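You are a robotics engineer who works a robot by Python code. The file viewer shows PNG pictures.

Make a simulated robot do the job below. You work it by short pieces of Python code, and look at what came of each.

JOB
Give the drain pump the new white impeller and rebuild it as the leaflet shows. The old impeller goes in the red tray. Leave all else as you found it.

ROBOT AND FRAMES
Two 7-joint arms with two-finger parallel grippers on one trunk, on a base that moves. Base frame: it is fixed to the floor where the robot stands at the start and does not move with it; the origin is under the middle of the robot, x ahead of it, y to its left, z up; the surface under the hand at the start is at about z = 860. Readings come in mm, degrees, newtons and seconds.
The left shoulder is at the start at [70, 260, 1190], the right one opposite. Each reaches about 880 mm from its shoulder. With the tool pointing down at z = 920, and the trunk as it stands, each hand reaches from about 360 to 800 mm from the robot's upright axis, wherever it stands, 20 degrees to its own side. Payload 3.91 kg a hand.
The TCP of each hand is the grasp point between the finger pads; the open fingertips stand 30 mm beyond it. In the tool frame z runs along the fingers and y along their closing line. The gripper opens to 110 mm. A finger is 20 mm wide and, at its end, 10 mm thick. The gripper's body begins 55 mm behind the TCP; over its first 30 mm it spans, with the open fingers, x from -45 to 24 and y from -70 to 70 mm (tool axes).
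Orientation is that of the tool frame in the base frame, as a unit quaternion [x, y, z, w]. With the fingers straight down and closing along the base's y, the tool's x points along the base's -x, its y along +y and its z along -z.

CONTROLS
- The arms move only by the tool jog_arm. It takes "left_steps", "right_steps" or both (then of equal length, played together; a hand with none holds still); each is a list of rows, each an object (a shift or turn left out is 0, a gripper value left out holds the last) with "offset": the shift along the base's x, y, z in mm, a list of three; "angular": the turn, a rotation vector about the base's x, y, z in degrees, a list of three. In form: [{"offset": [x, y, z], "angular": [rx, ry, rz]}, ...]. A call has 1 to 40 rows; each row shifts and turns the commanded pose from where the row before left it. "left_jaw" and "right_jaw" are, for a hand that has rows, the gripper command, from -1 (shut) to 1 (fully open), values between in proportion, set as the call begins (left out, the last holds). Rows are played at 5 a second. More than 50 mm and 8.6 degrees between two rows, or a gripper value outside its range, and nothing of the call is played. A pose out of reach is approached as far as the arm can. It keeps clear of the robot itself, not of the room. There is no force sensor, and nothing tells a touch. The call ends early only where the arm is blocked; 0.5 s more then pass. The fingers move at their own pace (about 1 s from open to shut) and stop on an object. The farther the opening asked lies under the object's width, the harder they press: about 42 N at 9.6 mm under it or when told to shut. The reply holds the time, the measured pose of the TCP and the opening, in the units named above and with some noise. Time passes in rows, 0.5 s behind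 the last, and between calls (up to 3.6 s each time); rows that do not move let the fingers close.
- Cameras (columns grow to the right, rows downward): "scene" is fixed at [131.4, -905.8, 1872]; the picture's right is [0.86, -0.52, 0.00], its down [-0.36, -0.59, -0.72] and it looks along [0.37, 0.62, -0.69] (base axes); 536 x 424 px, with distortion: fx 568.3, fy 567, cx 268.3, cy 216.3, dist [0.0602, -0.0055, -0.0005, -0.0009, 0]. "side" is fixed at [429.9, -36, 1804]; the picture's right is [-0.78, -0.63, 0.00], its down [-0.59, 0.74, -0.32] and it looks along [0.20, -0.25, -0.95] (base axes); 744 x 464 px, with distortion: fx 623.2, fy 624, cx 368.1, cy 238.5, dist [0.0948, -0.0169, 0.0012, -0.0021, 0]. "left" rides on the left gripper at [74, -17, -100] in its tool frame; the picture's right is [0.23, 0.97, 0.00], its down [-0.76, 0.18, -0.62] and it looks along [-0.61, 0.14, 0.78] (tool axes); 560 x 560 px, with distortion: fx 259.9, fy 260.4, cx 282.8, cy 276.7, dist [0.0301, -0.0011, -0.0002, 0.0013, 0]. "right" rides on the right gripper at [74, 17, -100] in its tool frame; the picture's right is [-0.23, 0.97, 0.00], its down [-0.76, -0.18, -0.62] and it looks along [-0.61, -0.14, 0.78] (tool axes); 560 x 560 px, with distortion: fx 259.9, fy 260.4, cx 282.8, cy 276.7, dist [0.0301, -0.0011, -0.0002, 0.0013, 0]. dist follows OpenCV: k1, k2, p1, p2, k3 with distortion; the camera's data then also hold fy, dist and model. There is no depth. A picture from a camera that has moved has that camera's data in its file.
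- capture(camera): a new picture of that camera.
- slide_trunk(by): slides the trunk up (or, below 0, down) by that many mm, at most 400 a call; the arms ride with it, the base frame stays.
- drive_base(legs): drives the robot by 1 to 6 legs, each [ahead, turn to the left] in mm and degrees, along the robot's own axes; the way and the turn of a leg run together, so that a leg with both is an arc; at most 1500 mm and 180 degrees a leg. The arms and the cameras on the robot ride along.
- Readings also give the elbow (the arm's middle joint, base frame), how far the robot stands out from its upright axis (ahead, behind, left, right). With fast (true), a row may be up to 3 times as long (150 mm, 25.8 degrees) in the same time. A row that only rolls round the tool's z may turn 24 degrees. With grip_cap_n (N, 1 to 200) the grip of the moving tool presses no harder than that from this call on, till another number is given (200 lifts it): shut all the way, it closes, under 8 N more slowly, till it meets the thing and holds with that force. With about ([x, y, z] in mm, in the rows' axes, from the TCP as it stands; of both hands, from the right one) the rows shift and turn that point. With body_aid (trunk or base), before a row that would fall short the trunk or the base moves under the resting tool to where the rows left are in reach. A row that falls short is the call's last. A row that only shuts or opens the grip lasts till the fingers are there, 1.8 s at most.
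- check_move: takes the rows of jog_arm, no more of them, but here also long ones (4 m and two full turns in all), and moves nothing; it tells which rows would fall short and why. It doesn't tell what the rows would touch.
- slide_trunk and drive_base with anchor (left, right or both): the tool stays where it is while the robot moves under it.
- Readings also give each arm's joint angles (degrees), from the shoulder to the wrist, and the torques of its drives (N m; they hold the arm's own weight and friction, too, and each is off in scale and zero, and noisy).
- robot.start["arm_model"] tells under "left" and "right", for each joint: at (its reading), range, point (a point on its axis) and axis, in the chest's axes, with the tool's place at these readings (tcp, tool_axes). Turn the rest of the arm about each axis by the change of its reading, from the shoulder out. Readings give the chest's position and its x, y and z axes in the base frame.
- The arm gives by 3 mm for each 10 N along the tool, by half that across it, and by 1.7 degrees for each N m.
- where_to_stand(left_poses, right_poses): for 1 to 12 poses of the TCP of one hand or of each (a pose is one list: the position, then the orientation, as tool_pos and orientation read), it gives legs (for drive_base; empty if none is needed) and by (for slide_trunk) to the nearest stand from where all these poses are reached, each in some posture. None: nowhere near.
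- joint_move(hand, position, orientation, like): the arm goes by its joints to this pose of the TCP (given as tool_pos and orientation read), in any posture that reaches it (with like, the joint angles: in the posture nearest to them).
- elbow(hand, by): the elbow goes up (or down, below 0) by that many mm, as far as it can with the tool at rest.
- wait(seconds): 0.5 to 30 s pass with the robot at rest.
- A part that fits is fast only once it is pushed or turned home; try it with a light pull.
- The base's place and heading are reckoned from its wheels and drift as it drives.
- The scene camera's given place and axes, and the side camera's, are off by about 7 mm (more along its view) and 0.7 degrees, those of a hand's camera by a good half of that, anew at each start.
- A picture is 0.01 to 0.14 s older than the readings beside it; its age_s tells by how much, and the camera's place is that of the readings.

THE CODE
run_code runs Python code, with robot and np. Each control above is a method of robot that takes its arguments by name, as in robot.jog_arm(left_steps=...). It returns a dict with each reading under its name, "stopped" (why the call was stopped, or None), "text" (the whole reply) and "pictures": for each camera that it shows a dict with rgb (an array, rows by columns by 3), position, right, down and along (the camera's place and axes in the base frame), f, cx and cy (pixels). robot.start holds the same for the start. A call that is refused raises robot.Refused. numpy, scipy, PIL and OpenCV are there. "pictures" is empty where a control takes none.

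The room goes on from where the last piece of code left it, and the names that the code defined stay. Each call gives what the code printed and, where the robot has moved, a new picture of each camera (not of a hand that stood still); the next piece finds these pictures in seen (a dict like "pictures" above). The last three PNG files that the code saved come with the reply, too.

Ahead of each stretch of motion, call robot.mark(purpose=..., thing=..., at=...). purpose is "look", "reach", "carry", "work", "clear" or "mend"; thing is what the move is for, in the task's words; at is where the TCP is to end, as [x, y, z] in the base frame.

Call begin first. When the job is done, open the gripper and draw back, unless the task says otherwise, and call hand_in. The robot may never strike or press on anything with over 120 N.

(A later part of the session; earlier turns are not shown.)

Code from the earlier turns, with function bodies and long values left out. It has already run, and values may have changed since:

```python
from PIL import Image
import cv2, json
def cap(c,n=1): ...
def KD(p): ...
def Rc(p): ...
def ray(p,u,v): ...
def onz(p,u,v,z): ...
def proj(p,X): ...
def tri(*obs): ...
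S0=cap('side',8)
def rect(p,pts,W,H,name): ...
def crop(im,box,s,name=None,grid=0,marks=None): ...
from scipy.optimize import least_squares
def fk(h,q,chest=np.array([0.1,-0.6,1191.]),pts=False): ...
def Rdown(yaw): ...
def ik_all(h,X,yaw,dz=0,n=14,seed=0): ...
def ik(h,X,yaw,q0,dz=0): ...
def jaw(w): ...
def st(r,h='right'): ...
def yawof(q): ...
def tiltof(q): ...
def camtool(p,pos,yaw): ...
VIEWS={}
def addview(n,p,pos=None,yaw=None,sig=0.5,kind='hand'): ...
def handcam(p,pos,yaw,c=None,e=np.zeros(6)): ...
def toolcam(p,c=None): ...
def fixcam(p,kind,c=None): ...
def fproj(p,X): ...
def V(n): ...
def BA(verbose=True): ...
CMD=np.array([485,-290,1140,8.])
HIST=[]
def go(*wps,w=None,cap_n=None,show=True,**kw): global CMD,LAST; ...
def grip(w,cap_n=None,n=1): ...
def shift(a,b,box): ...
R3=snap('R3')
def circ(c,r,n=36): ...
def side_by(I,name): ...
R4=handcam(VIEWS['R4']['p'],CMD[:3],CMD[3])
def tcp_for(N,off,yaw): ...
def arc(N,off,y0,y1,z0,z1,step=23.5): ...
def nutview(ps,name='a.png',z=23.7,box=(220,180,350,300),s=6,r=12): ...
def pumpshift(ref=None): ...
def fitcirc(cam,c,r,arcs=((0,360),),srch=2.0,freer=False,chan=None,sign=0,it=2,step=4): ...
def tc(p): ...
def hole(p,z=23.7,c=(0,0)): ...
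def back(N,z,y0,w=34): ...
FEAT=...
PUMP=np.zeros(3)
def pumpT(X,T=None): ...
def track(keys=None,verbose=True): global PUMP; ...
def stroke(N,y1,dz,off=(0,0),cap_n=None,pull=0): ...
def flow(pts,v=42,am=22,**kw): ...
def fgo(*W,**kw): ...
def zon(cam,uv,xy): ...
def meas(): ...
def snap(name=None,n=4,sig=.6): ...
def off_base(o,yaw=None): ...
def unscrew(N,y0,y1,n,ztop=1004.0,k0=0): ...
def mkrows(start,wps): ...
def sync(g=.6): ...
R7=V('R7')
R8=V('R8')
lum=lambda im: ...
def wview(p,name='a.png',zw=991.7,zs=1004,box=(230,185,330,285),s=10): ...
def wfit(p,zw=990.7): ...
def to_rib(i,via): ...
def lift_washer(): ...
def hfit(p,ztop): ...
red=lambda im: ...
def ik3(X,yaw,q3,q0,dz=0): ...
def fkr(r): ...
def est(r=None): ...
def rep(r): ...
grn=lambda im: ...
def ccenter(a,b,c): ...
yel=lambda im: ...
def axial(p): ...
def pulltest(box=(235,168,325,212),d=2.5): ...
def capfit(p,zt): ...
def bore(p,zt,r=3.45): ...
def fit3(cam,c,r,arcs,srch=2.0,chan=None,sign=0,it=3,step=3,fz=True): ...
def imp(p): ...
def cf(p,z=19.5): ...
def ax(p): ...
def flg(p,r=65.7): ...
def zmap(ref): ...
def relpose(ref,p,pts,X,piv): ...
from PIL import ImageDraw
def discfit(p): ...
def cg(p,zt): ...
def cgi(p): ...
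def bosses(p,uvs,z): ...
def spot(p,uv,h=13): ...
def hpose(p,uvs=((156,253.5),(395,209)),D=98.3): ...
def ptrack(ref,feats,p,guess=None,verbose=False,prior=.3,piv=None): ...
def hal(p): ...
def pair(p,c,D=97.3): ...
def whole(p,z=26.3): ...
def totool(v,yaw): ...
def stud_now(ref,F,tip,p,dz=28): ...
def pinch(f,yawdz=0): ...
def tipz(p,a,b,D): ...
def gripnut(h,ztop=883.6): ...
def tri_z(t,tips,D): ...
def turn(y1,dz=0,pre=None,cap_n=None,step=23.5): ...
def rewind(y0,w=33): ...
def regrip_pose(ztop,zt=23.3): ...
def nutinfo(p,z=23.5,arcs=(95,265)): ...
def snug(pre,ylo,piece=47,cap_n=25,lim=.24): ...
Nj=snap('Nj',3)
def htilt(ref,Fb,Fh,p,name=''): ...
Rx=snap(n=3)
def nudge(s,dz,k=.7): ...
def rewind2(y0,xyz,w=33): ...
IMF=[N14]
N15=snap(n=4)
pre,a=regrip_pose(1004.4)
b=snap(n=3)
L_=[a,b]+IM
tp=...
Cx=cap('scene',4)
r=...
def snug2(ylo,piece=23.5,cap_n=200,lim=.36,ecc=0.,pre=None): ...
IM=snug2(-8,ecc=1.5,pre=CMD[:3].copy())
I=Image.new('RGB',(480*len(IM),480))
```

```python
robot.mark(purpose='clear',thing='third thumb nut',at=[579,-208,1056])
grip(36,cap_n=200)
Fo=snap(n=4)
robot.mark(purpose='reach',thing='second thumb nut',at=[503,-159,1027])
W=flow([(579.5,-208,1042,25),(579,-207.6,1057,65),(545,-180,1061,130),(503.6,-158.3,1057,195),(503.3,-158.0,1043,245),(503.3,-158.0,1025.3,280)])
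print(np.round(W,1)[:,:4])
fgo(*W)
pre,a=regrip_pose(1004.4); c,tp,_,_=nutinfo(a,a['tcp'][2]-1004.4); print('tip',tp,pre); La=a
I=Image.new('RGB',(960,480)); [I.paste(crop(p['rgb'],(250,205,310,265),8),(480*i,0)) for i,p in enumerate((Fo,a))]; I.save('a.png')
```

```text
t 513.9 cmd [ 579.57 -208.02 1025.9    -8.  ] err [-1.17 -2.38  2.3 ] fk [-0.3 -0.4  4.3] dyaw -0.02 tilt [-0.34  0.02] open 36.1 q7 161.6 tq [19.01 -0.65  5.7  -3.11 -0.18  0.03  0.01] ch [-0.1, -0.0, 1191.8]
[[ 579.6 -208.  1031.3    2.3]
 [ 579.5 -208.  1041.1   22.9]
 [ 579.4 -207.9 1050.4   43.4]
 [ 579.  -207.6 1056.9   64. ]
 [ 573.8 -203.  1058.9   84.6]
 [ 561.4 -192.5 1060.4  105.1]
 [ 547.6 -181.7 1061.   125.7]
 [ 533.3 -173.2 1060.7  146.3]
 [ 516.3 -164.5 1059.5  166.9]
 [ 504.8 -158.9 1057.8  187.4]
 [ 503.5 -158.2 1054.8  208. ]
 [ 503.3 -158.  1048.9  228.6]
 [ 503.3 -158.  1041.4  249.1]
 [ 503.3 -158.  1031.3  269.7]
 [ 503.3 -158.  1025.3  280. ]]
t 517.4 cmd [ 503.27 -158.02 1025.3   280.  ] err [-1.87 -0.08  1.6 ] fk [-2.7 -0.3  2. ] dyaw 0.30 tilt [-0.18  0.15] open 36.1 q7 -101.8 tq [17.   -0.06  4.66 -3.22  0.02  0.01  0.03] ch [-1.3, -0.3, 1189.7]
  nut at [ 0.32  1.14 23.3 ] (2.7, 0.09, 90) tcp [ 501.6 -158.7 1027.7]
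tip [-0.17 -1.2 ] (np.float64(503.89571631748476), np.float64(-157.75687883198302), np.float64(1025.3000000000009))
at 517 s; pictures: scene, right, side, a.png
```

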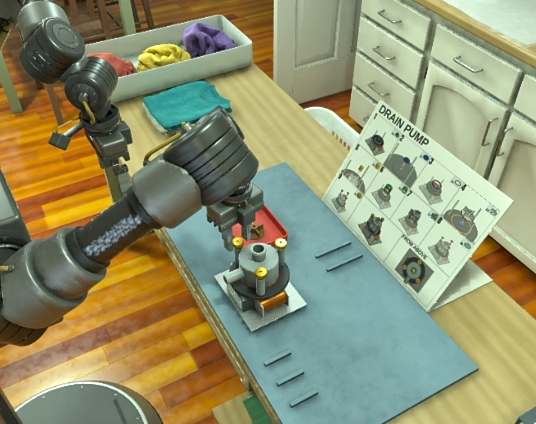

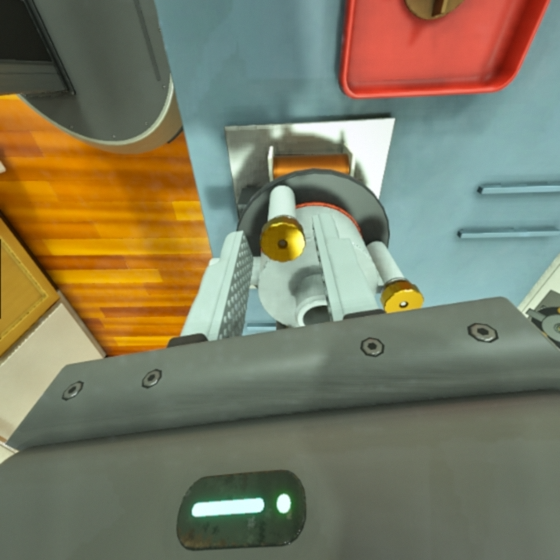

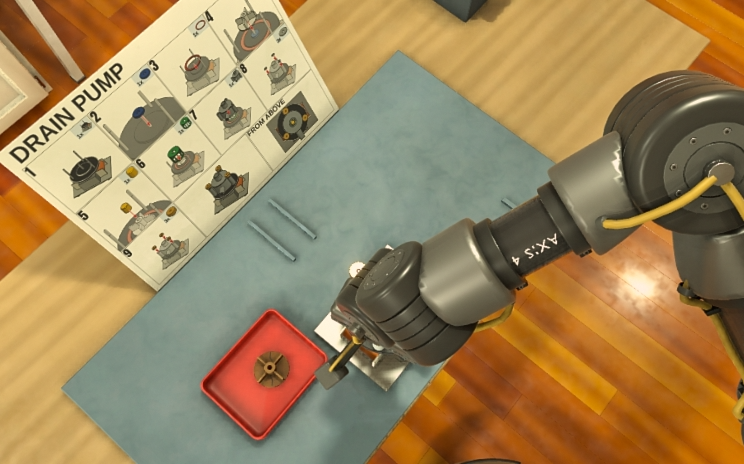

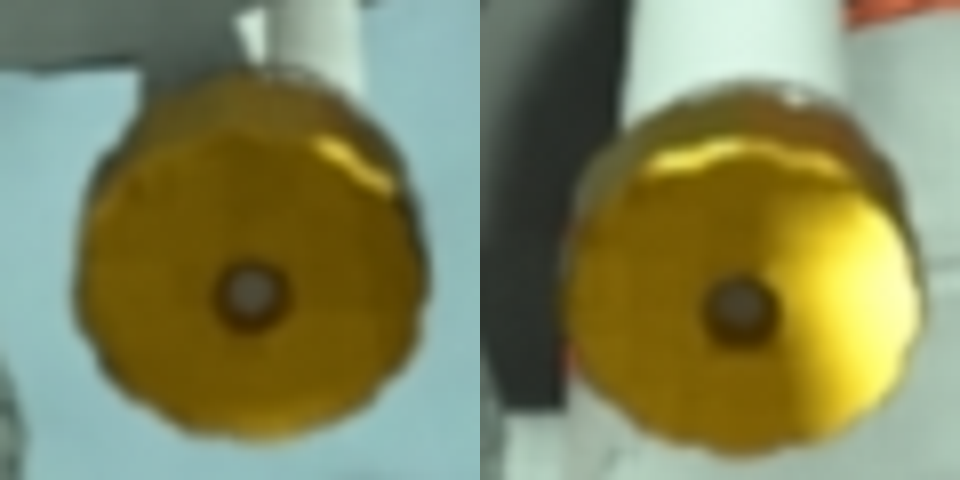

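```python
robot.mark(purpose='work',thing='second thumb nut',at=[502.5,-158.5,1027])
r=turn(163,-.2,pre=pre,cap_n=200)
b=snap(n=3); c,tp,an,R=nutinfo(b,arcs=(110,250)); R2=R-np.polyval(np.polyfit(an,R,2),an); v=(R2*np.exp(-12j*an)).mean()*2; print(c,tp,round(abs(v),2),round(np.degrees(np.angle(v)))); track()
IM=[b]
if abs(r['right_joint torques'][6])<.33:
    IM+=snug2(69,piece=47,lim=.36)
I=Image.new('RGB',(480*len(IM),480)); [I.paste(crop(p['rgb'],(250,205,310,265),8),(480*i,0)) for i,p in enumerate(IM)]; I.save('a.png')
```

```text
t 519.7 cmd [ 503.87 -157.72 1025.1   163.  ] err [-2.37 -0.68  0.2 ] fk [-2.2 -0.6  1.5] dyaw 0.32 tilt [ 0. -0.] open 22.1 q7 11.9 tq [17.19 -0.22  6.06 -2.91  0.73 -0.32  0.19] ch [-1.8, -0.5, 1188.1]
[ 0.35  0.27 23.5 ] [-0.31 -0.9 ] 0.33 -107
pump not tracked ['pfl']
t 520.9 cmd [ 503.87 -157.72 1025.1   116.  ] err [-2.57 -0.78  0.1 ] fk [-0.9 -2.4  2.8] dyaw 0.40 tilt [ 0.13 -0.22] open 22.1 q7 58.0 tq [16.21 -0.45  7.25 -3.27  0.64 -0.24  0.26] ch [-0.1, -2.3, 1188.8]
pump not tracked ['pfl']
   nut [ 0.4   0.26 23.5 ] tip [-0.03 -0.79] knurl 0.23 -97
t 522.1 cmd [ 503.87 -157.72 1025.1    69.  ] err [-2.77 -0.68 -0.  ] fk [-1.4 -1.8  3.1] dyaw 0.64 tilt [ 0.04 -0.25] open 22.1 q7 105.0 tq [17.37  0.01  6.79 -3.28  0.6  -0.37  0.19] ch [-0.5, -1.9, 1189.0]
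pump not tracked ['pfl']
   nut [ 0.39  0.24 23.5 ] tip [-0.01 -0.83] knurl 0.21 -176
at 522 s; pictures: scene, right, side, a.png
```

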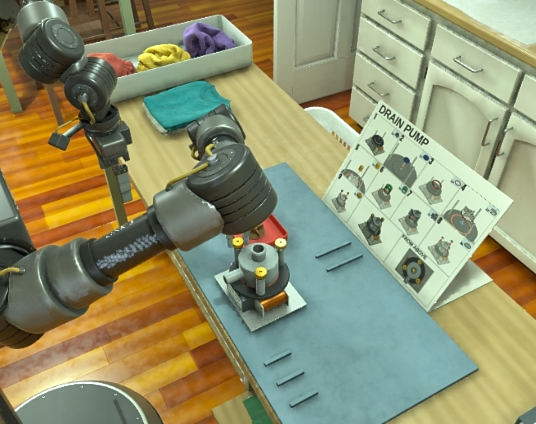

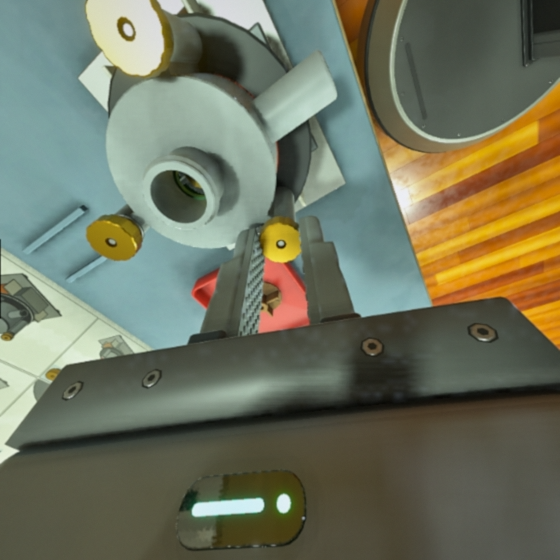

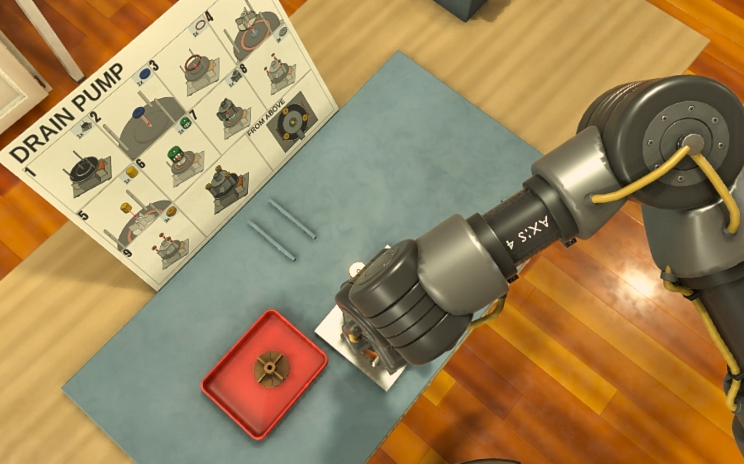

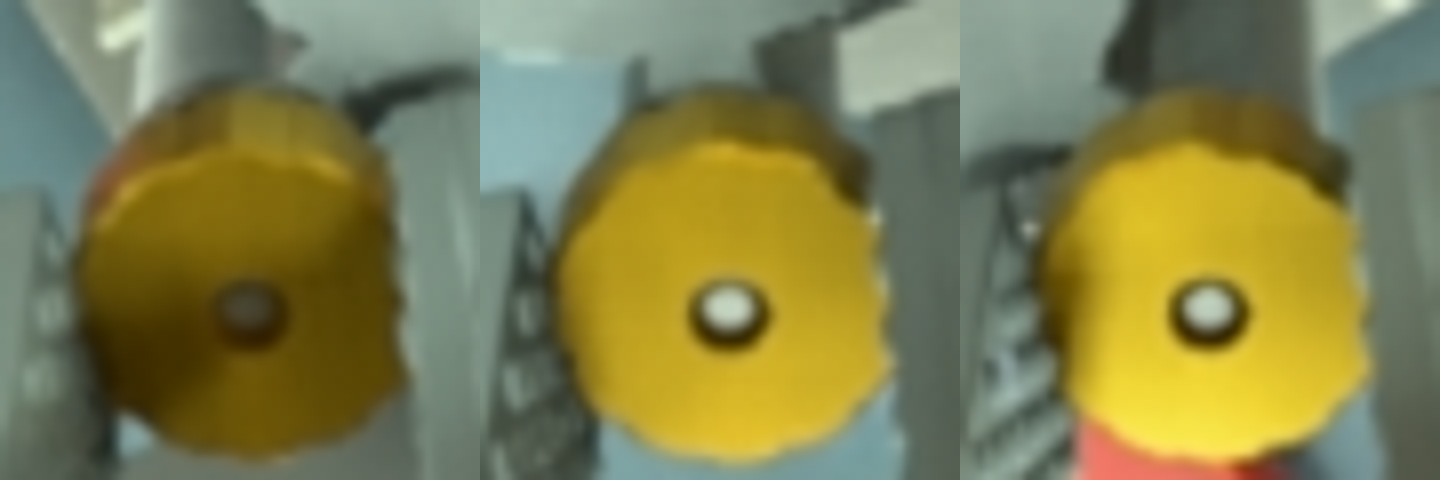

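```python
from scipy.ndimage import gaussian_filter
def tipfit(p,z=23.5,uv0=None):
    t=tc(p)
    if uv0 is None:
        h=fitcirc(t,[0,0,z],2.7,srch=2.2,freer=True,chan=lambda im:im[...,0]-im[...,2],sign=1,it=4); c=h[0]
    else: c=onz(t,*uv0,z)
    uv=fproj(t,c)[0]; q=fproj(t,np.array([c+[1,0,0],c+[0,1,0],c+[0,0,1]]))-uv; J=q[:2].T; Ji=np.linalg.inv(J); dzv=q[2]
    u,v=int(round(uv[0])),int(round(uv[1])); n=9; S=4
    im=(p['rgb'][v-n:v+n+1,u-n:u+n+1].astype(float)/255)
    g=(np.arange((2*n+1)*S)+.5)/S-.5-n; XX,YY=np.meshgrid(g+u,g+v); yy,xx=np.mgrid[-n:n+1,-n:n+1]; m=np.hypot(xx+u-uv[0],yy+v-uv[1])<8
    def disc(cu,cv,r):
        a=Ji[0,0]*(XX-cu)+Ji[0,1]*(YY-cv); b=Ji[1,0]*(XX-cu)+Ji[1,1]*(YY-cv); return np.clip((r-np.hypot(a,b))/.14+.5,0,1)
    def ds(A,s): return gaussian_filter(A,abs(s)*S,mode='nearest').reshape(2*n+1,S,2*n+1,S).mean((1,3))[m]
    def f(x):
        H=disc(x[0],x[1],x[2]); T=disc(x[0]+x[3],x[1]+x[4],x[5])*H; Hb=ds(H,x[6]); Tb=ds(T,x[6]); o=1-Hb
        A=np.c_[o,o*xx[m],o*yy[m],o*xx[m]**2,o*yy[m]**2,o*xx[m]*yy[m],Hb-Tb,Tb]; Y=im[m]
        return (A@np.linalg.lstsq(A,Y,rcond=None)[0]-Y).ravel()
    s=least_squares(f,[uv[0],uv[1],2.7,0,-.7,1.5,.7],diff_step=None,x_scale=.1,jac='3-point'); x=s.x
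    d=(x[3:5]@dzv)/(dzv@dzv)
    return round(d,2),x[2:].round(2),round(np.sqrt(np.mean(s.fun**2))*255,1)
for n in ['R2','R3','R4','R5','R6','R7','R8','Ra','Rb','NR0','Nj','Nk','Nl','Nm','Nt']:
    p=globals()[n]
    try: print(n,p['tcp'].round(1),round(p['yaw']),tipfit(p,p['tcp'][2]-1004) if abs(p['tcp'][2]-1028)<25 else '')
    except Exception as e: print(n,type(p),e)
for n,p in [('Rx',Rx),('N15',N15),('Fo',Fo),('La',La)]+[('IM',q) for q in IM]+[('IMF',q) for q in IMF]: print(n,p['tcp'].round(1),round(p['yaw']),tipfit(p))
```

```text
R2 <class 'numpy.ndarray'> only integers, slices (`:`), ellipsis (`...`), numpy.newaxis (`None`) and integer or boolean arrays are valid indices
R3 <class 'dict'> 'tcp'
R4 <class 'dict'> 'tcp'
R5 <class 'dict'> 'tcp'
R6 <class 'dict'> 'tcp'
R7 <class 'dict'> 'tcp'
R8 <class 'dict'> 'tcp'
Ra [ 526.2 -206.3  990.7] 53 
Rb [ 465.7 -474.9  906.2] 178 
NR0 [ 501.2 -256.2 1026. ] 2 (np.float64(0.37), array([ 2.59,  0.06, -0.36,  1.8 ,  0.95]), np.float64(3.2))
Nj [ 501.5 -257.8 1027.1] 94 (np.float64(0.42), array([ 2.73, -0.06, -0.4 ,  1.79,  0.79]), np.float64(3.1))
Nk [ 539.7 -426.8  920.3] 180 
Nl [ 540.7 -424.9  907.6] 180 
Nm [ 541.1 -425.2  908.2] 180 
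Nt [ 502.7 -158.6 1030.9] 7 (np.float64(2.76), array([ 2.89,  0.4 , -2.54,  1.5 ,  0.73]), np.float64(2.8))
Rx [ 501.9 -158.1 1027.9] 7 (np.float64(0.99), array([ 2.7 ,  0.11, -0.95,  1.66,  0.9 ]), np.float64(2.9))
N15 [ 579.7 -208.3 1027.4] -8 (np.float64(0.97), array([ 2.76, -0.32, -0.93,  1.62,  0.76]), np.float64(2.9))
Fo [ 579.7 -209.  1029.5] -8 (np.float64(0.57), array([ 2.77, -0.02, -0.54,  1.63,  0.75]), np.float64(2.4))
La [ 501.6 -158.7 1027.7] 280 (np.float64(1.18), array([ 2.74, -0.27, -1.12,  1.62,  0.63]), np.float64(6.8))
IM [ 502.3 -158.3 1027.1] 163 (np.float64(0.98), array([ 2.75, -0.45, -0.94,  1.78,  0.94]), np.float64(2.7))
IM [ 502.7 -158.7 1027.3] 116 (np.float64(1.02), array([ 2.76, -0.08, -0.97,  1.74,  0.78]), np.float64(3.8))
IM [ 502.6 -158.6 1027. ] 70 (np.float64(0.91), array([ 2.77, -0.04, -0.87,  1.67,  0.68]), np.float64(4.0))
IMF [ 577.8 -209.6 1029.2] 322 (np.float64(2.17), array([ 3.06, -0.32, -2.07,  1.35,  0.87]), np.float64(7.5))
IMF [ 578.  -207.8 1027.9] 322 (np.float64(1.82), array([ 2.9 , -0.49, -1.74,  1.4 ,  0.72]), np.float64(7.9))
IMF [ 578.5 -207.4 1028.2] 322 (np.float64(1.46), array([ 2.9 , -0.32, -1.4 ,  1.67,  0.63]), np.float64(8.0))
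at 522 s; pictures: none, as the robot has not moved
```

```python
print({k:(type(v), list(v.keys())[:12] if isinstance(v,dict) else len(v)) for k,v in list(VIEWS.items())[:3]}); print(list(VIEWS.keys()))
cands=[]
for n in ['R1','R3','R4','R5','R6','R7','R8','R9','R11']:
    p=globals()[n]
    if isinstance(p,dict) and 'rgb' in p: cands.append((n,p)); print(n,np.round(p['position']))
for k,v in VIEWS.items():
    pp=v if isinstance(v,dict) and 'rgb' in v else ([q for q in (v.values() if isinstance(v,dict) else v) if isinstance(q,dict) and 'rgb' in q] or [None])[0]
    if pp is not None and k[0]=='R' and all(pp is not q for _,q in cands): cands.append(('V'+k,pp)); print('V',k,np.round(pp['position']))
cands=cands[:18]
I=Image.new('RGB',(300*6,300*((len(cands)+5)//6)))
for i,(n,p) in enumerate(cands):
    A=crop(p['rgb'],(230,180,330,280),3); ImageDraw.Draw(A).text((5,5),n,fill=(255,0,255)); I.paste(A,(300*(i%6),300*(i//6)))
I.save('a.png')
```

```text
{'S': (<class 'dict'>, ['p', 'kind', 'pos', 'yaw', 'sig']), 'C': (<class 'dict'>, ['p', 'kind', 'pos', 'yaw', 'sig']), 'R0': (<class 'dict'>, ['p', 'kind', 'pos', 'yaw', 'sig'])}
['S', 'C', 'R0', 'R1', 'R2', 'R3', 'R4', 'R5', 'R6', 'R7', 'R8', 'R9', 'R10', 'R11', 'R12', 'R13', 'R14', 'H0', 'H1', 'H2', 'H3', 'H4', 'G1', 'G2', 'G3', 'G4', 'G5', 'K1', 'K2', 'K3', 'K7', 'K8', 'I1', 'I2', 'I3', 'I4', 'I5', 'I6', 'T0', 'T1', 'T2', 'N1', 'N2', 'N3', 'N4', 'N5', 'N6', 'N7', 'N8', 'K9', 'Kc', 'Kd', 'Ke', 'Kf', 'Kg', 'Kh', 'Ki', 'Kj', 'Kk', 'Kl', 'Km', 'Kn', 'Ko', 'Kp', 'Kq', 'Kr', 'Ks', 'Kt', 'Ku', 'Kv', 'Kw', 'Kx', 'Ky', 'Gd', 'Ge', 'Gf', 'Gg', 'Gh', 'Gi', 'Gj', 'Gk', 'Gl', 'Gm', 'Ha', 'Hb', 'Hc', 'Hd', 'He', 'Hf', 'Hg', 'Hh', 'Hi', 'Hj', 'Hk', 'Hl', 'Hm', 'Wa', 'Wb', 'Wc', 'Wd', 'We', 'Wf', 'Wg', 'Wh', 'Wi', 'Wj', 'Wk', 'Wl', 'Wn',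 'Wo', 'Wp', 'Wq', 'Wr', 'Ws', 'Wt', 'Wu', 'Wv', 'Wx', 'Wy', 'Wz', 'WA', 'WB', 'WC', 'WD', 'Na', 'Nb', 'Nd', 'Ne', 'Nf', 'Ng', 'Nh', 'Ni', 'Nj', 'Nk', 'Nl', 'Nm', 'Nn', 'No', 'Np', 'Nq', 'Nr', 'Ns', 'Nt', 'NR0']
R1 [ 411. -282. 1242.]
R3 [ 426. -239. 1127.]
R4 [ 489. -328. 1128.]
R5 [ 444. -209. 1161.]
R6 [ 612. -393. 1034.]
R7 [ 510. -183. 1144.]
R8 [ 513. -177. 1126.]
R9 [ 554. -204. 1134.]
R11 [ 521. -230. 1135.]
V R0 [ 359. -430. 1180.]
V R2 [ 428. -241. 1149.]
V R3 [ 426. -239. 1129.]
V R4 [ 491. -331. 1128.]
V R5 [ 442. -209. 1164.]
V R6 [ 617. -391. 1038.]
V R7 [ 510. -184. 1146.]
V R8 [ 512. -177. 1128.]
V R9 [ 554. -203. 1135.]
V R10 [ 543. -394. 1013.]
V R11 [ 524. -232. 1136.]
V R12 [ 652. -229. 1134.]
V R13 [ 456. -193. 1154.]
V R14 [ 453. -192. 1082.]
at 522 s; pictures: a.png
```

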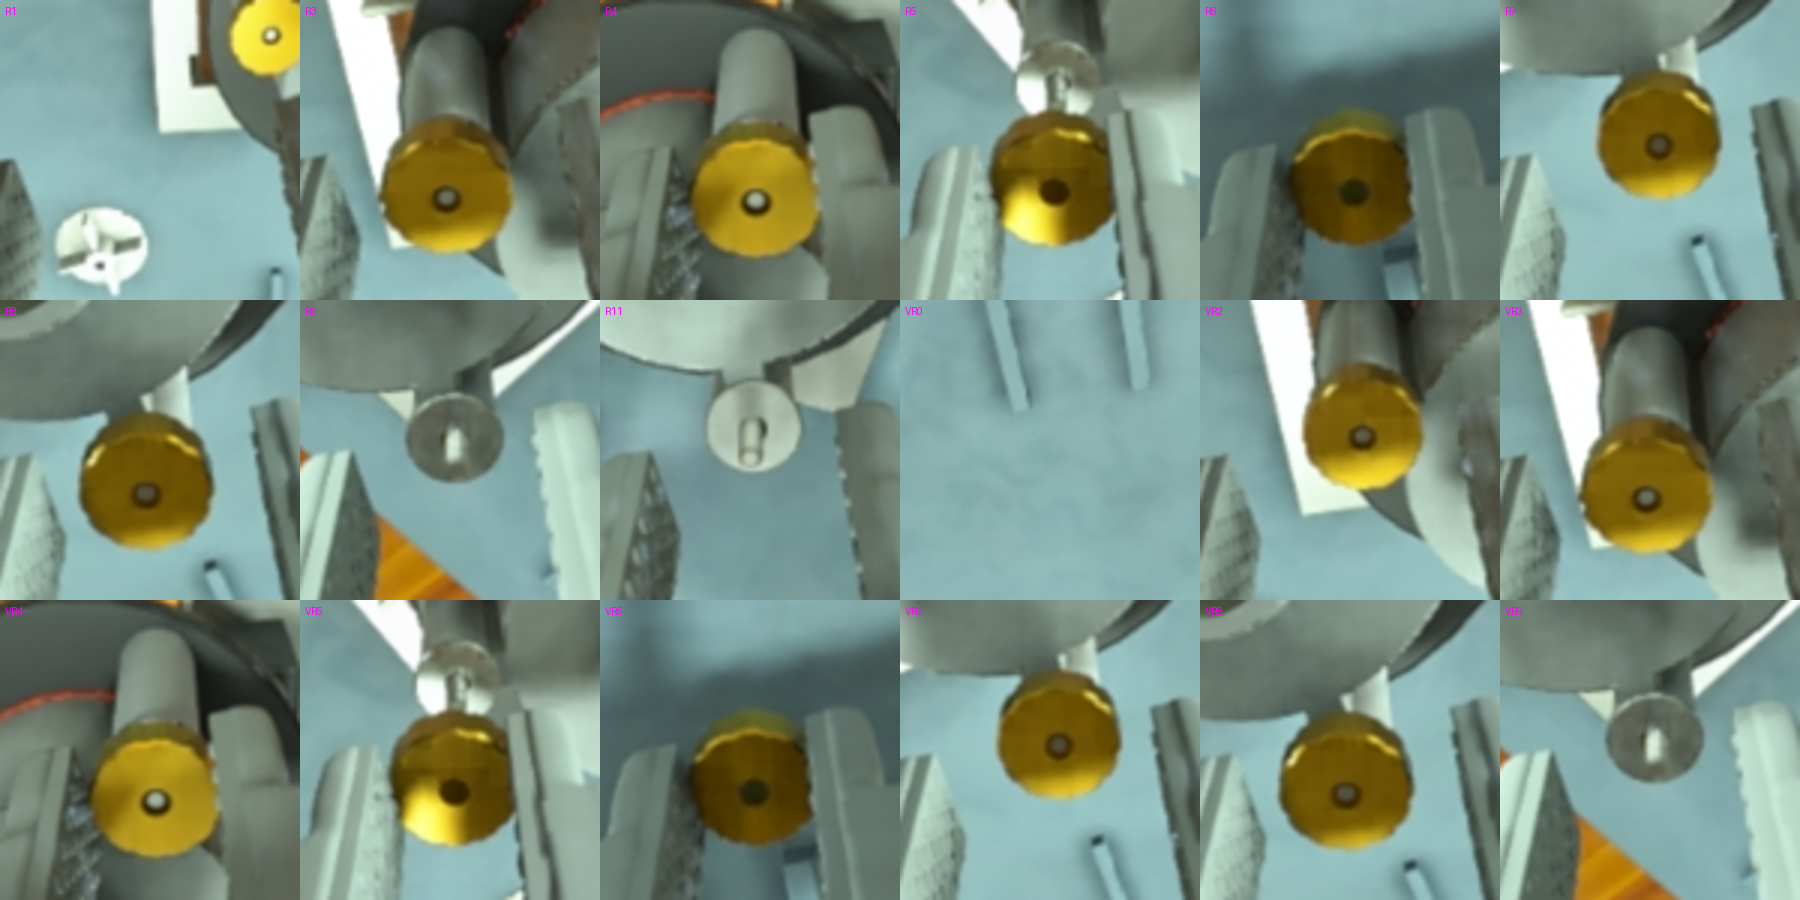

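```python
for n,p,z,uv in [('R2 R tight',VIEWS['R2']['p'],45,(283.7,225.3)),('R3 R tight',R3,24,(278.3,245.6)),('R4 R -0.26 turn',R4,24,(281.5,246.4)),('R7 F tight',R7,41,(282.5,228)),('R8 F tight',R8,23.5,(278.3,244))]:
    print(n,tipfit(p,z,uv))
print('now F',tipfit(Fo),'L',tipfit(IM[-1]))
A=[crop(p['rgb'],(int(u)-10,int(v)-10,int(u)+10,int(v)+10),16) for p,(u,v) in ((R3,(278.3,245.6)),(R8,(278.3,244)),(R4,(281.5,246.4)),(Fo,(280.7,241.6)),(IM[-1],(280.6,243.5)),(Nj,(280.6,243.5)))]
I=Image.new('RGB',(320*6,320)); [I.paste(q,(320*i,0)) for i,q in enumerate(A)]; I.save('a.png')
```

```text
R2 R tight (np.float64(1.07), array([ 2.8 ,  0.09, -0.82,  1.66,  0.76]), np.float64(4.9))
R3 R tight (np.float64(0.83), array([ 2.76,  0.14, -0.79,  1.59,  0.75]), np.float64(2.8))
R4 R -0.26 turn (np.float64(1.02), array([ 2.81, -0.07, -0.97,  1.65,  0.73]), np.float64(3.3))
R7 F tight (np.float64(0.58), array([ 2.89, -0.09, -0.46,  1.62,  0.69]), np.float64(2.1))
R8 F tight (np.float64(0.85), array([ 2.82, -0.19, -0.82,  1.66,  0.73]), np.float64(2.1))
now F (np.float64(0.57), array([ 2.77, -0.02, -0.54,  1.63,  0.75]), np.float64(2.4)) L (np.float64(0.91), array([ 2.77, -0.04, -0.87,  1.67,  0.68]), np.float64(4.0))
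at 522 s; pictures: a.png
```

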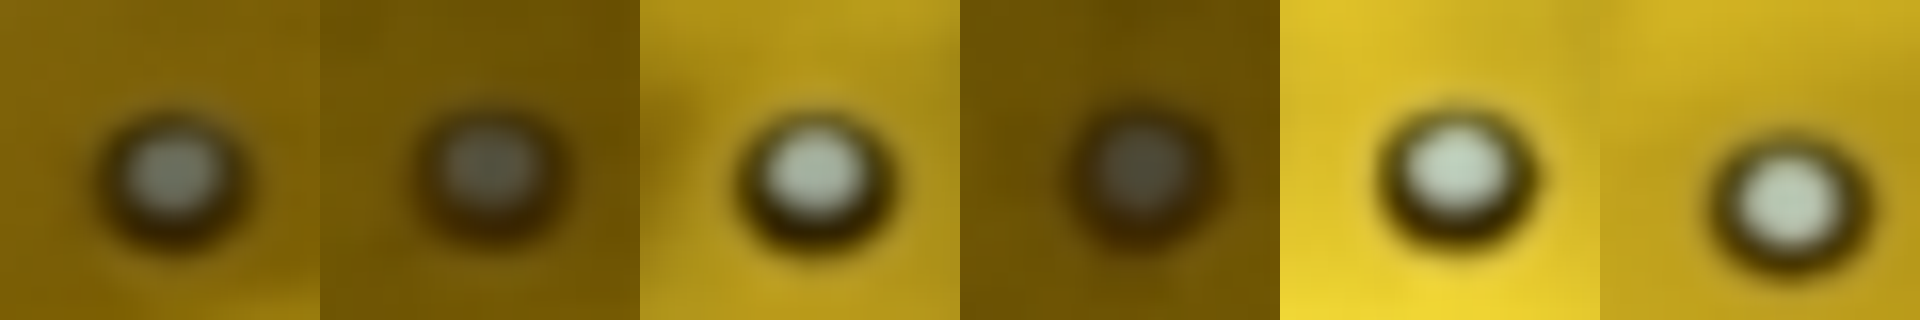

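```python
IML=IM
IM=snug2(22,piece=23.5,lim=.42)
print([tipfit(p) for p in IM])
I=Image.new('RGB',(480*3,480)); [I.paste(crop(p['rgb'],(250,205,310,265),8),(480*i,0)) for i,p in enumerate([IML[-1]]+IM)]; I.save('a.png')
```

```text
t 522.9 cmd [ 503.87 -157.72 1025.1    45.5 ] err [-2.77 -0.58 -0.  ] fk [-1.8 -1.9  2.5] dyaw 0.55 tilt [-0.32 -0.13] open 22.2 q7 128.7 tq [17.49 -0.9   6.76 -3.33  0.44 -0.32  0.25] ch [-0.6, -1.8, 1189.2]
pump not tracked ['pfl']
   nut [ 0.4   0.23 23.5 ] tip [-0.02 -0.87] knurl 0.18 -39
t 523.8 cmd [ 503.87 -157.72 1025.1    22.  ] err [-2.77 -0.58 -0.  ] fk [-2.7 -0.1  1.3] dyaw 0.73 tilt [-0.22 -0.05] open 22.2 q7 151.7 tq [16.91 -0.03  6.03 -3.14 -0.26 -0.12  0.25] ch [-1.1, -0.0, 1189.6]
pump not tracked ['pfl']
   nut [ 0.45  0.31 23.5 ] tip [-0.14 -0.74] knurl 0.24 -75
[(np.float64(0.92), array([ 2.8 , -0.01, -0.87,  1.67,  0.66]), np.float64(4.4)), (np.float64(0.84), array([ 2.81, -0.03, -0.8 ,  1.65,  0.68]), np.float64(3.2))]
at 524 s; pictures: scene, right, side, a.png
```

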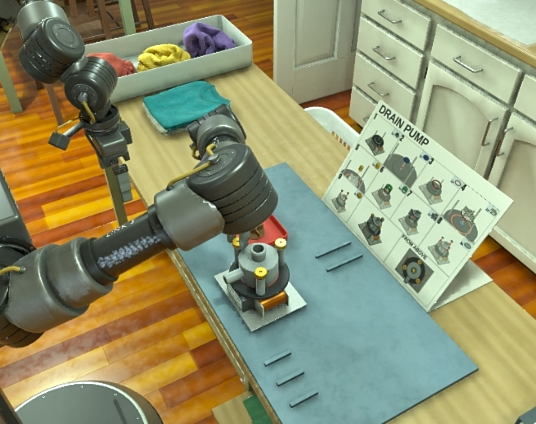

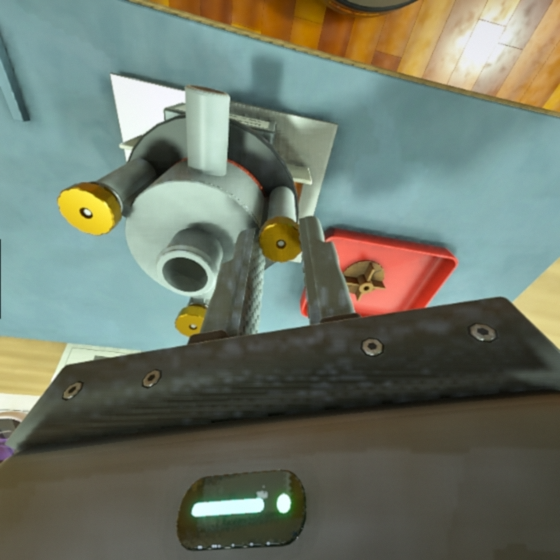

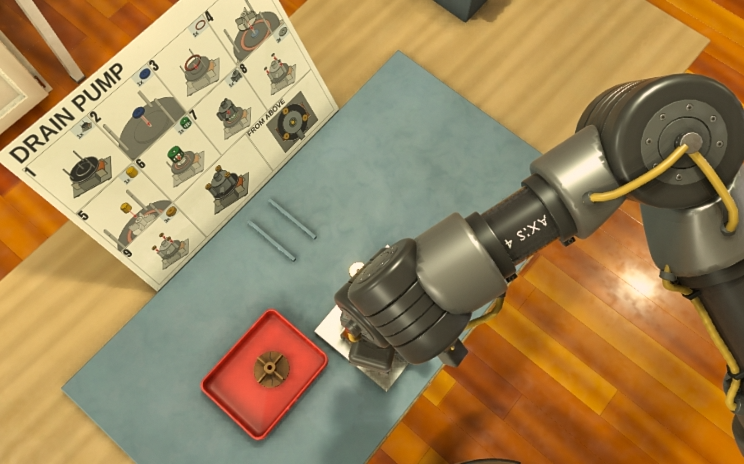

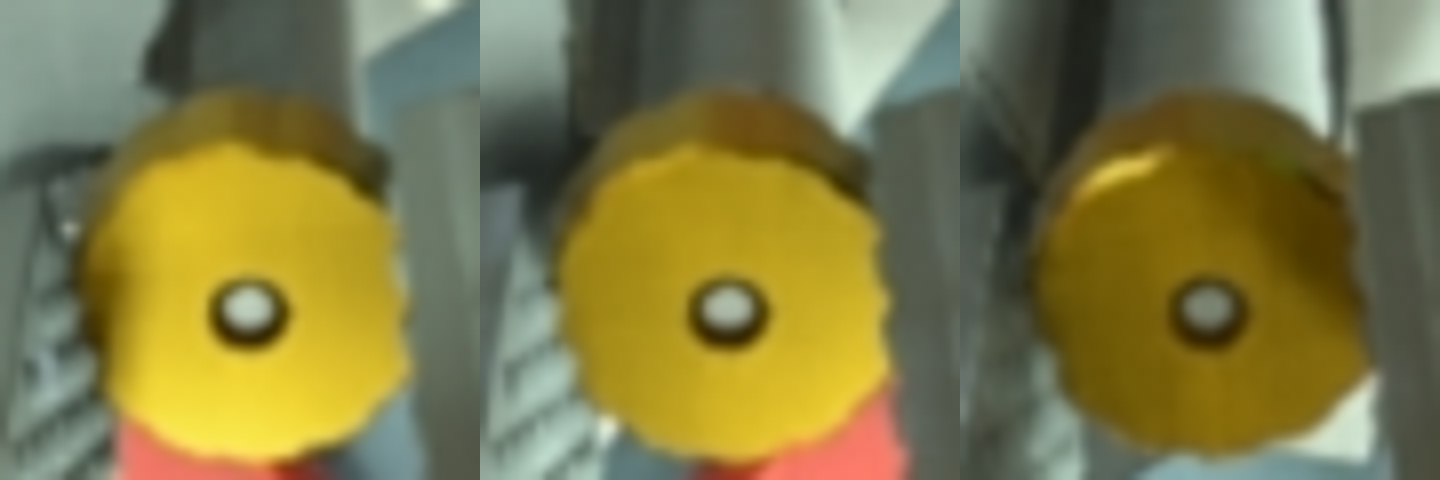

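```python
robot.mark(purpose='clear',thing='second thumb nut',at=[503,-158,1054])
grip(36,cap_n=200)
Lo=snap(n=4); print(tipfit(Lo))
robot.mark(purpose='reach',thing='first thumb nut',at=[501,-256.8,1027])
W=flow([(503.5,-157.8,1042,45),(503.3,-159,1056,75),(502.6,-207,1060,115),(502.3,-255,1056,155),(502.3,-256.2,1042,190),(502.3,-256.2,1025,215)])
print(np.round(W,1)[:,:4])
fgo(*W)
pre,a=regrip_pose(1004.3); print('tip',tipfit(a),pre); Rq=a; track()
I=Image.new('RGB',(960,480)); [I.paste(crop(p['rgb'],(250,205,310,265),8),(480*i,0)) for i,p in enumerate((Lo,a))]; I.save('a.png')
```

```text
t 524.4 cmd [ 503.87 -157.72 1025.1    22.  ] err [-2.47 -0.78 -0.2 ] fk [-1.9 -0.8  1.3] dyaw 0.26 tilt [-0.32 -0.18] open 36.2 q7 152.3 tq [17.09  0.09  6.39 -2.44 -0.03 -0.06  0.04] ch [-1.0, -0.1, 1189.5]
(np.float64(0.82), array([ 2.85, -0.03, -0.78,  1.65,  0.67]), np.float64(2.6))
[[ 503.7 -157.7 1033.8   32.7]
 [ 503.4 -157.9 1047.3   54.2]
 [ 503.3 -159.1 1056.1   75.6]
 [ 502.9 -180.5 1059.1   97.1]
 [ 502.6 -211.5 1060.   118.5]
 [ 502.4 -243.6 1058.2  139.9]
 [ 502.3 -255.4 1054.6  161.4]
 [ 502.3 -256.1 1045.6  182.8]
 [ 502.3 -256.2 1033.1  204.3]
 [ 502.3 -256.2 1025.   215. ]]
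t 526.9 cmd [ 502.27 -256.22 1025.    215.  ] err [-0.47 -0.78  2.7 ] fk [-1.1 -0.5  1.2] dyaw 0.02 tilt [-0.03  0.11] open 36.2 q7 -50.2 tq [16.38 -2.3   6.28 -2.58 -0.01 -0.13  0.06] ch [-0.9, -0.4, 1190.0]
  nut at [ 0.63 -0.78 22.46] (2.59, 0.08, 90) tcp [ 501.9 -256.9 1026.8]
tip (np.float64(1.16), array([ 2.82,  0.13, -1.1 ,  1.56,  0.92]), np.float64(1.9)) (np.float64(502.1870949423632), np.float64(-255.44870693531723), np.float64(1025.501959933763))
pump [-1.18 -1.69  1.11] ['nF', 'nL', 'pfl'] res 0.16
at 527 s; pictures: scene, right, side, a.png
```

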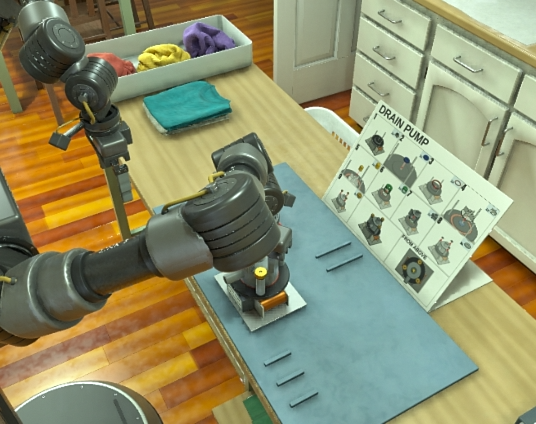

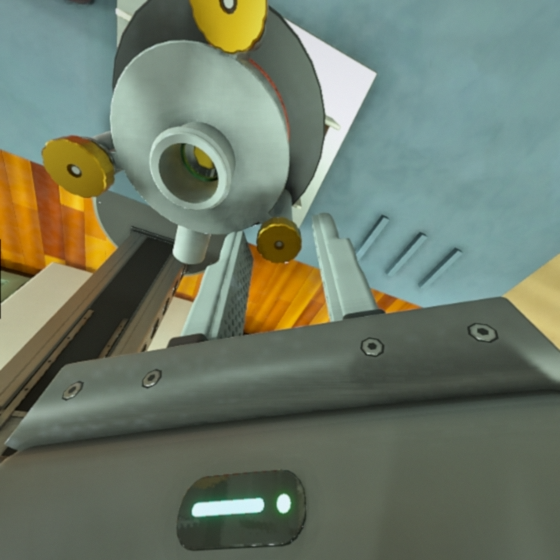

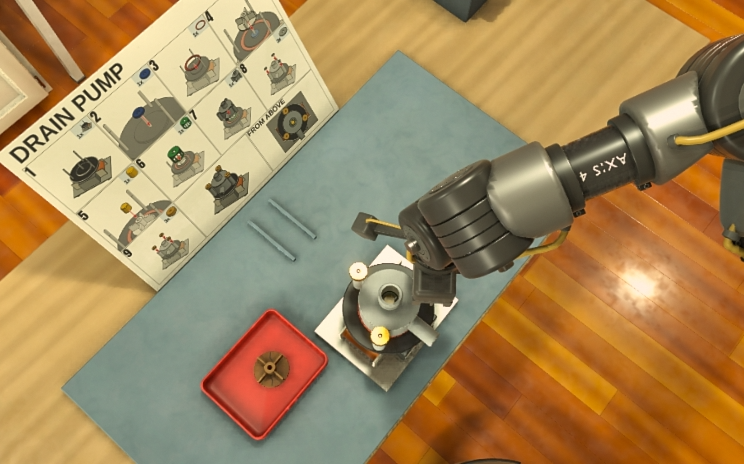

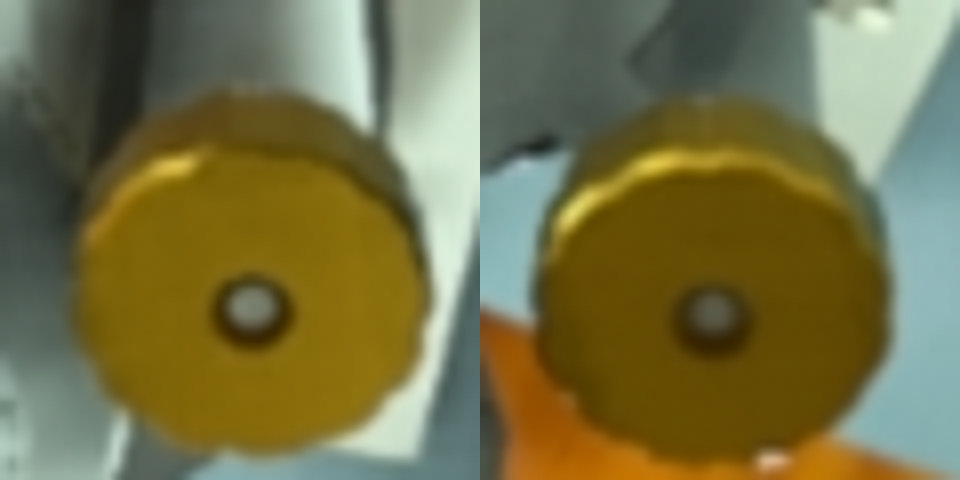

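```python
robot.mark(purpose='work',thing='first thumb nut',at=[501.5,-256.5,1027])
r=turn(121,-.2,pre=pre,cap_n=200)
b=snap(n=3); print(tipfit(b)); track()
IM=[b]
if abs(r['right_joint torques'][6])<.36:
    IM+=snug2(27,piece=47,lim=.40)
print([tipfit(p) for p in IM])
I=Image.new('RGB',(480*len(IM),480)); [I.paste(crop(p['rgb'],(250,205,310,265),8),(480*i,0)) for i,p in enumerate(IM)]; I.save('a.png')
```

```text
t 529.6 cmd [ 502.17 -255.42 1025.3   121.  ] err [-1.37 -1.58  1.5 ] fk [-1.2 -0.6  1.6] dyaw 0.18 tilt [0.06 0.1 ] open 22.2 q7 42.6 tq [18.94 -1.02  6.57 -2.78 -0.81 -0.21  0.1 ] ch [-0.0, -0.9, 1188.4]
(np.float64(1.03), array([ 2.8 ,  0.02, -0.97,  1.76,  0.78]), np.float64(3.8))
pump [-1.28 -1.65  1.06] ['nF', 'pfl', 'pnr'] res 0.17
t 530.8 cmd [ 502.17 -255.42 1025.3    74.  ] err [-0.87  0.02  2.2 ] fk [-0.7 -0.7  0.4] dyaw 0.73 tilt [-0.02 -0.16] open 22.2 q7 89.0 tq [18.37 -0.81  6.94 -3.76 -0.33 -0.28  0.23] ch [-0.1, -1.2, 1188.7]
pump [-1.22 -1.84  1.09] ['nF', 'pfl', 'pfr'] res 0.25
   nut [ 1.01  0.1  23.5 ] tip [ 0.06 -0.75] knurl 0.25 -81
t 532.1 cmd [ 502.17 -255.42 1025.3    27.  ] err [-0.57 -0.38  2.2 ] fk [-0.9 -1.2  0.4] dyaw 0.66 tilt [-0.08 -0.14] open 22.3 q7 136.1 tq [17.75 -1.73  7.22 -2.93 -0.11  0.02  0.26] ch [0.1, -1.6, 1188.3]
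pump [-1.33 -1.63  0.96] ['nF', 'nL', 'pfl'] res 0.14
   nut [ 0.99  0.18 23.5 ] tip [-0.12 -0.73] knurl 0.22 -103
[(np.float64(1.03), array([ 2.8 ,  0.02, -0.97,  1.76,  0.78]), np.float64(3.8)), (np.float64(0.8), array([ 2.79,  0.05, -0.75,  1.74,  0.69]), np.float64(3.6)), (np.float64(0.8), array([ 2.85,  0.02, -0.76,  1.7 ,  0.67]), np.float64(3.0))]
at 532 s; pictures: scene, right, side, a.png
```

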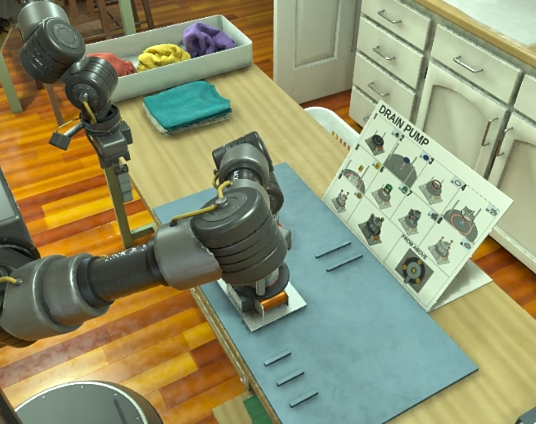

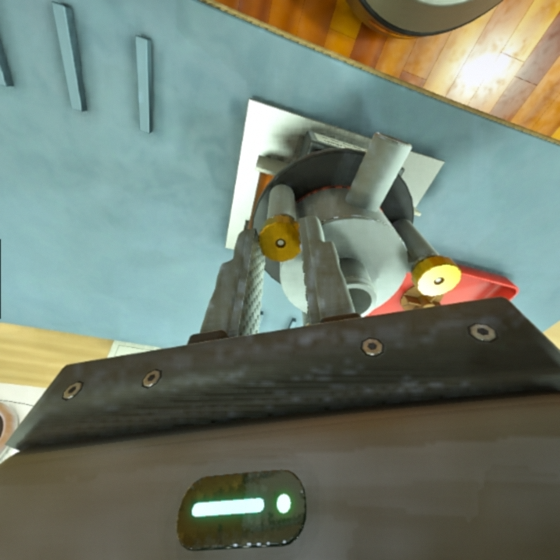

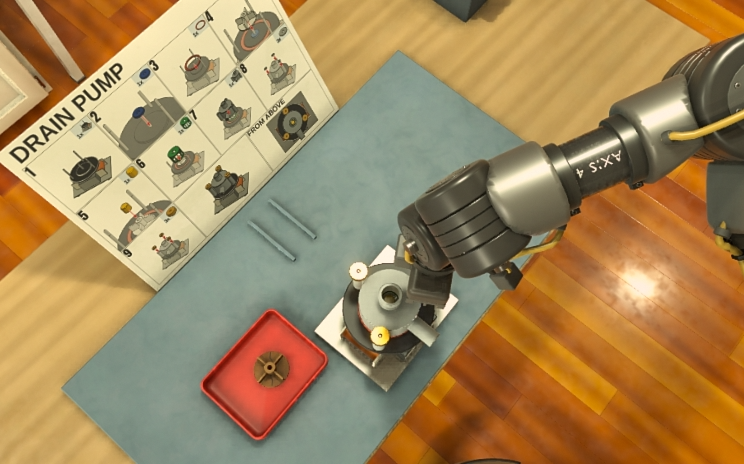

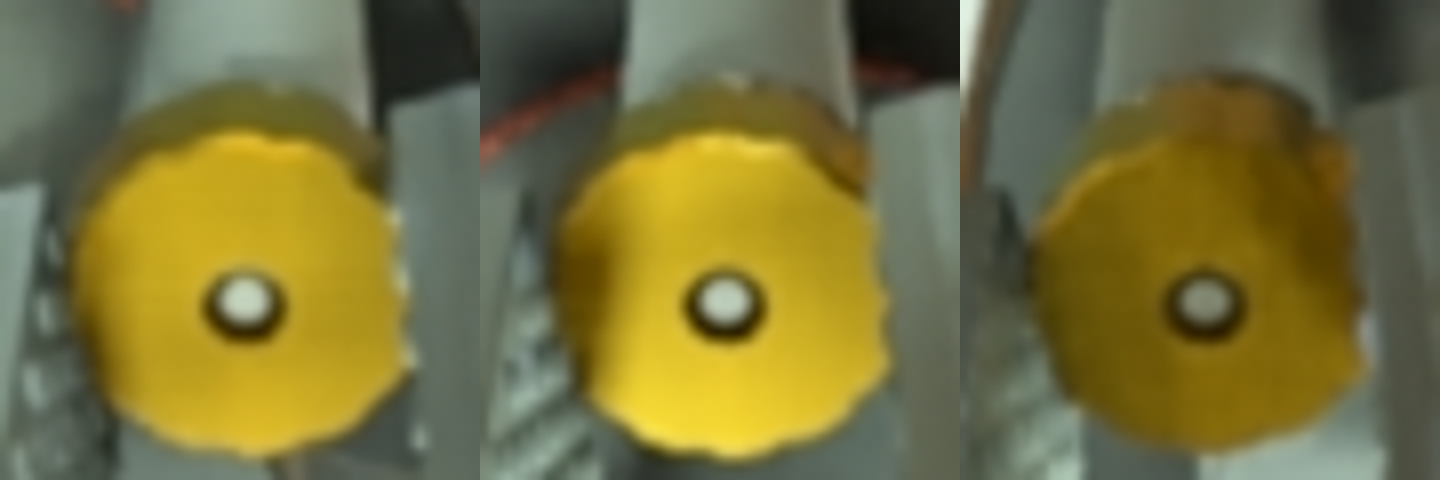

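```python
Sx=cap('side',6); Cx=cap('scene',6)
def shift(A,B,uv,h,g=(0,0)):
    g0=cv2.cvtColor(A['rgb'],cv2.COLOR_RGB2GRAY).astype(np.float32); g1=cv2.cvtColor(B['rgb'],cv2.COLOR_RGB2GRAY).astype(np.float32)
    u,v=uv; T=g0[v-h:v+h+1,u-h:u+h+1]; w=np.array([[1,0,u-h+g[0]],[0,1,v-h+g[1]]],np.float32)
    try: cc,w=cv2.findTransformECC(T,g1,w,cv2.MOTION_TRANSLATION,(3,100,1e-6),None,1)
    except Exception: return None
    return round(cc,3),(w[:,2]-[u-h,v-h]).round(2)
print(FEAT)
for k,uv,h in [('inlet',(388,294),13),('outlet',(427,338),9),('nF',(357,272),9),('nL',(378,336),9),('plateL',(316,330),6),('plateB',(386,388),6)]:
    print(k,shift(S0,Sx,uv,h,(1,0)))
I=Image.new('RGB',(1600,800)); I.paste(crop(S0['rgb'],(305,235,465,395),5),(0,0)); I.paste(crop(Sx['rgb'],(305,235,465,395),5),(800,0)); I.save('a.png')
Rz=snap(n=4); crop(Rz['rgb'],(200,100,480,330),5,'b.png')
```

```text
{'nF': ((356.8, 270), 1004.5, 13), 'nL': ((377, 335.3), 1004.5, 13), 'nR': ((424.3, 279.4), 1004.5, 12), 'pfl': ((311.3, 329), 881.3, 11), 'pnl': ((382.7, 391.7), 881.3, 11), 'pfr': ((387, 244), 881.3, 11), 'pnr': ((457.2, 301), 881.3, 11)}
inlet (0.847, array([1.95, 0.17]))
outlet (0.88, array([ 2.15, -0.11]))
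nF (0.973, array([1.16, 0.19]))
nL (0.925, array([ 2.32, -0.23]))
plateL (0.997, array([1.86, 0.97]))
plateB (0.823, array([2.49, 0.11]))
at 532 s; pictures: a.png, b.png
```

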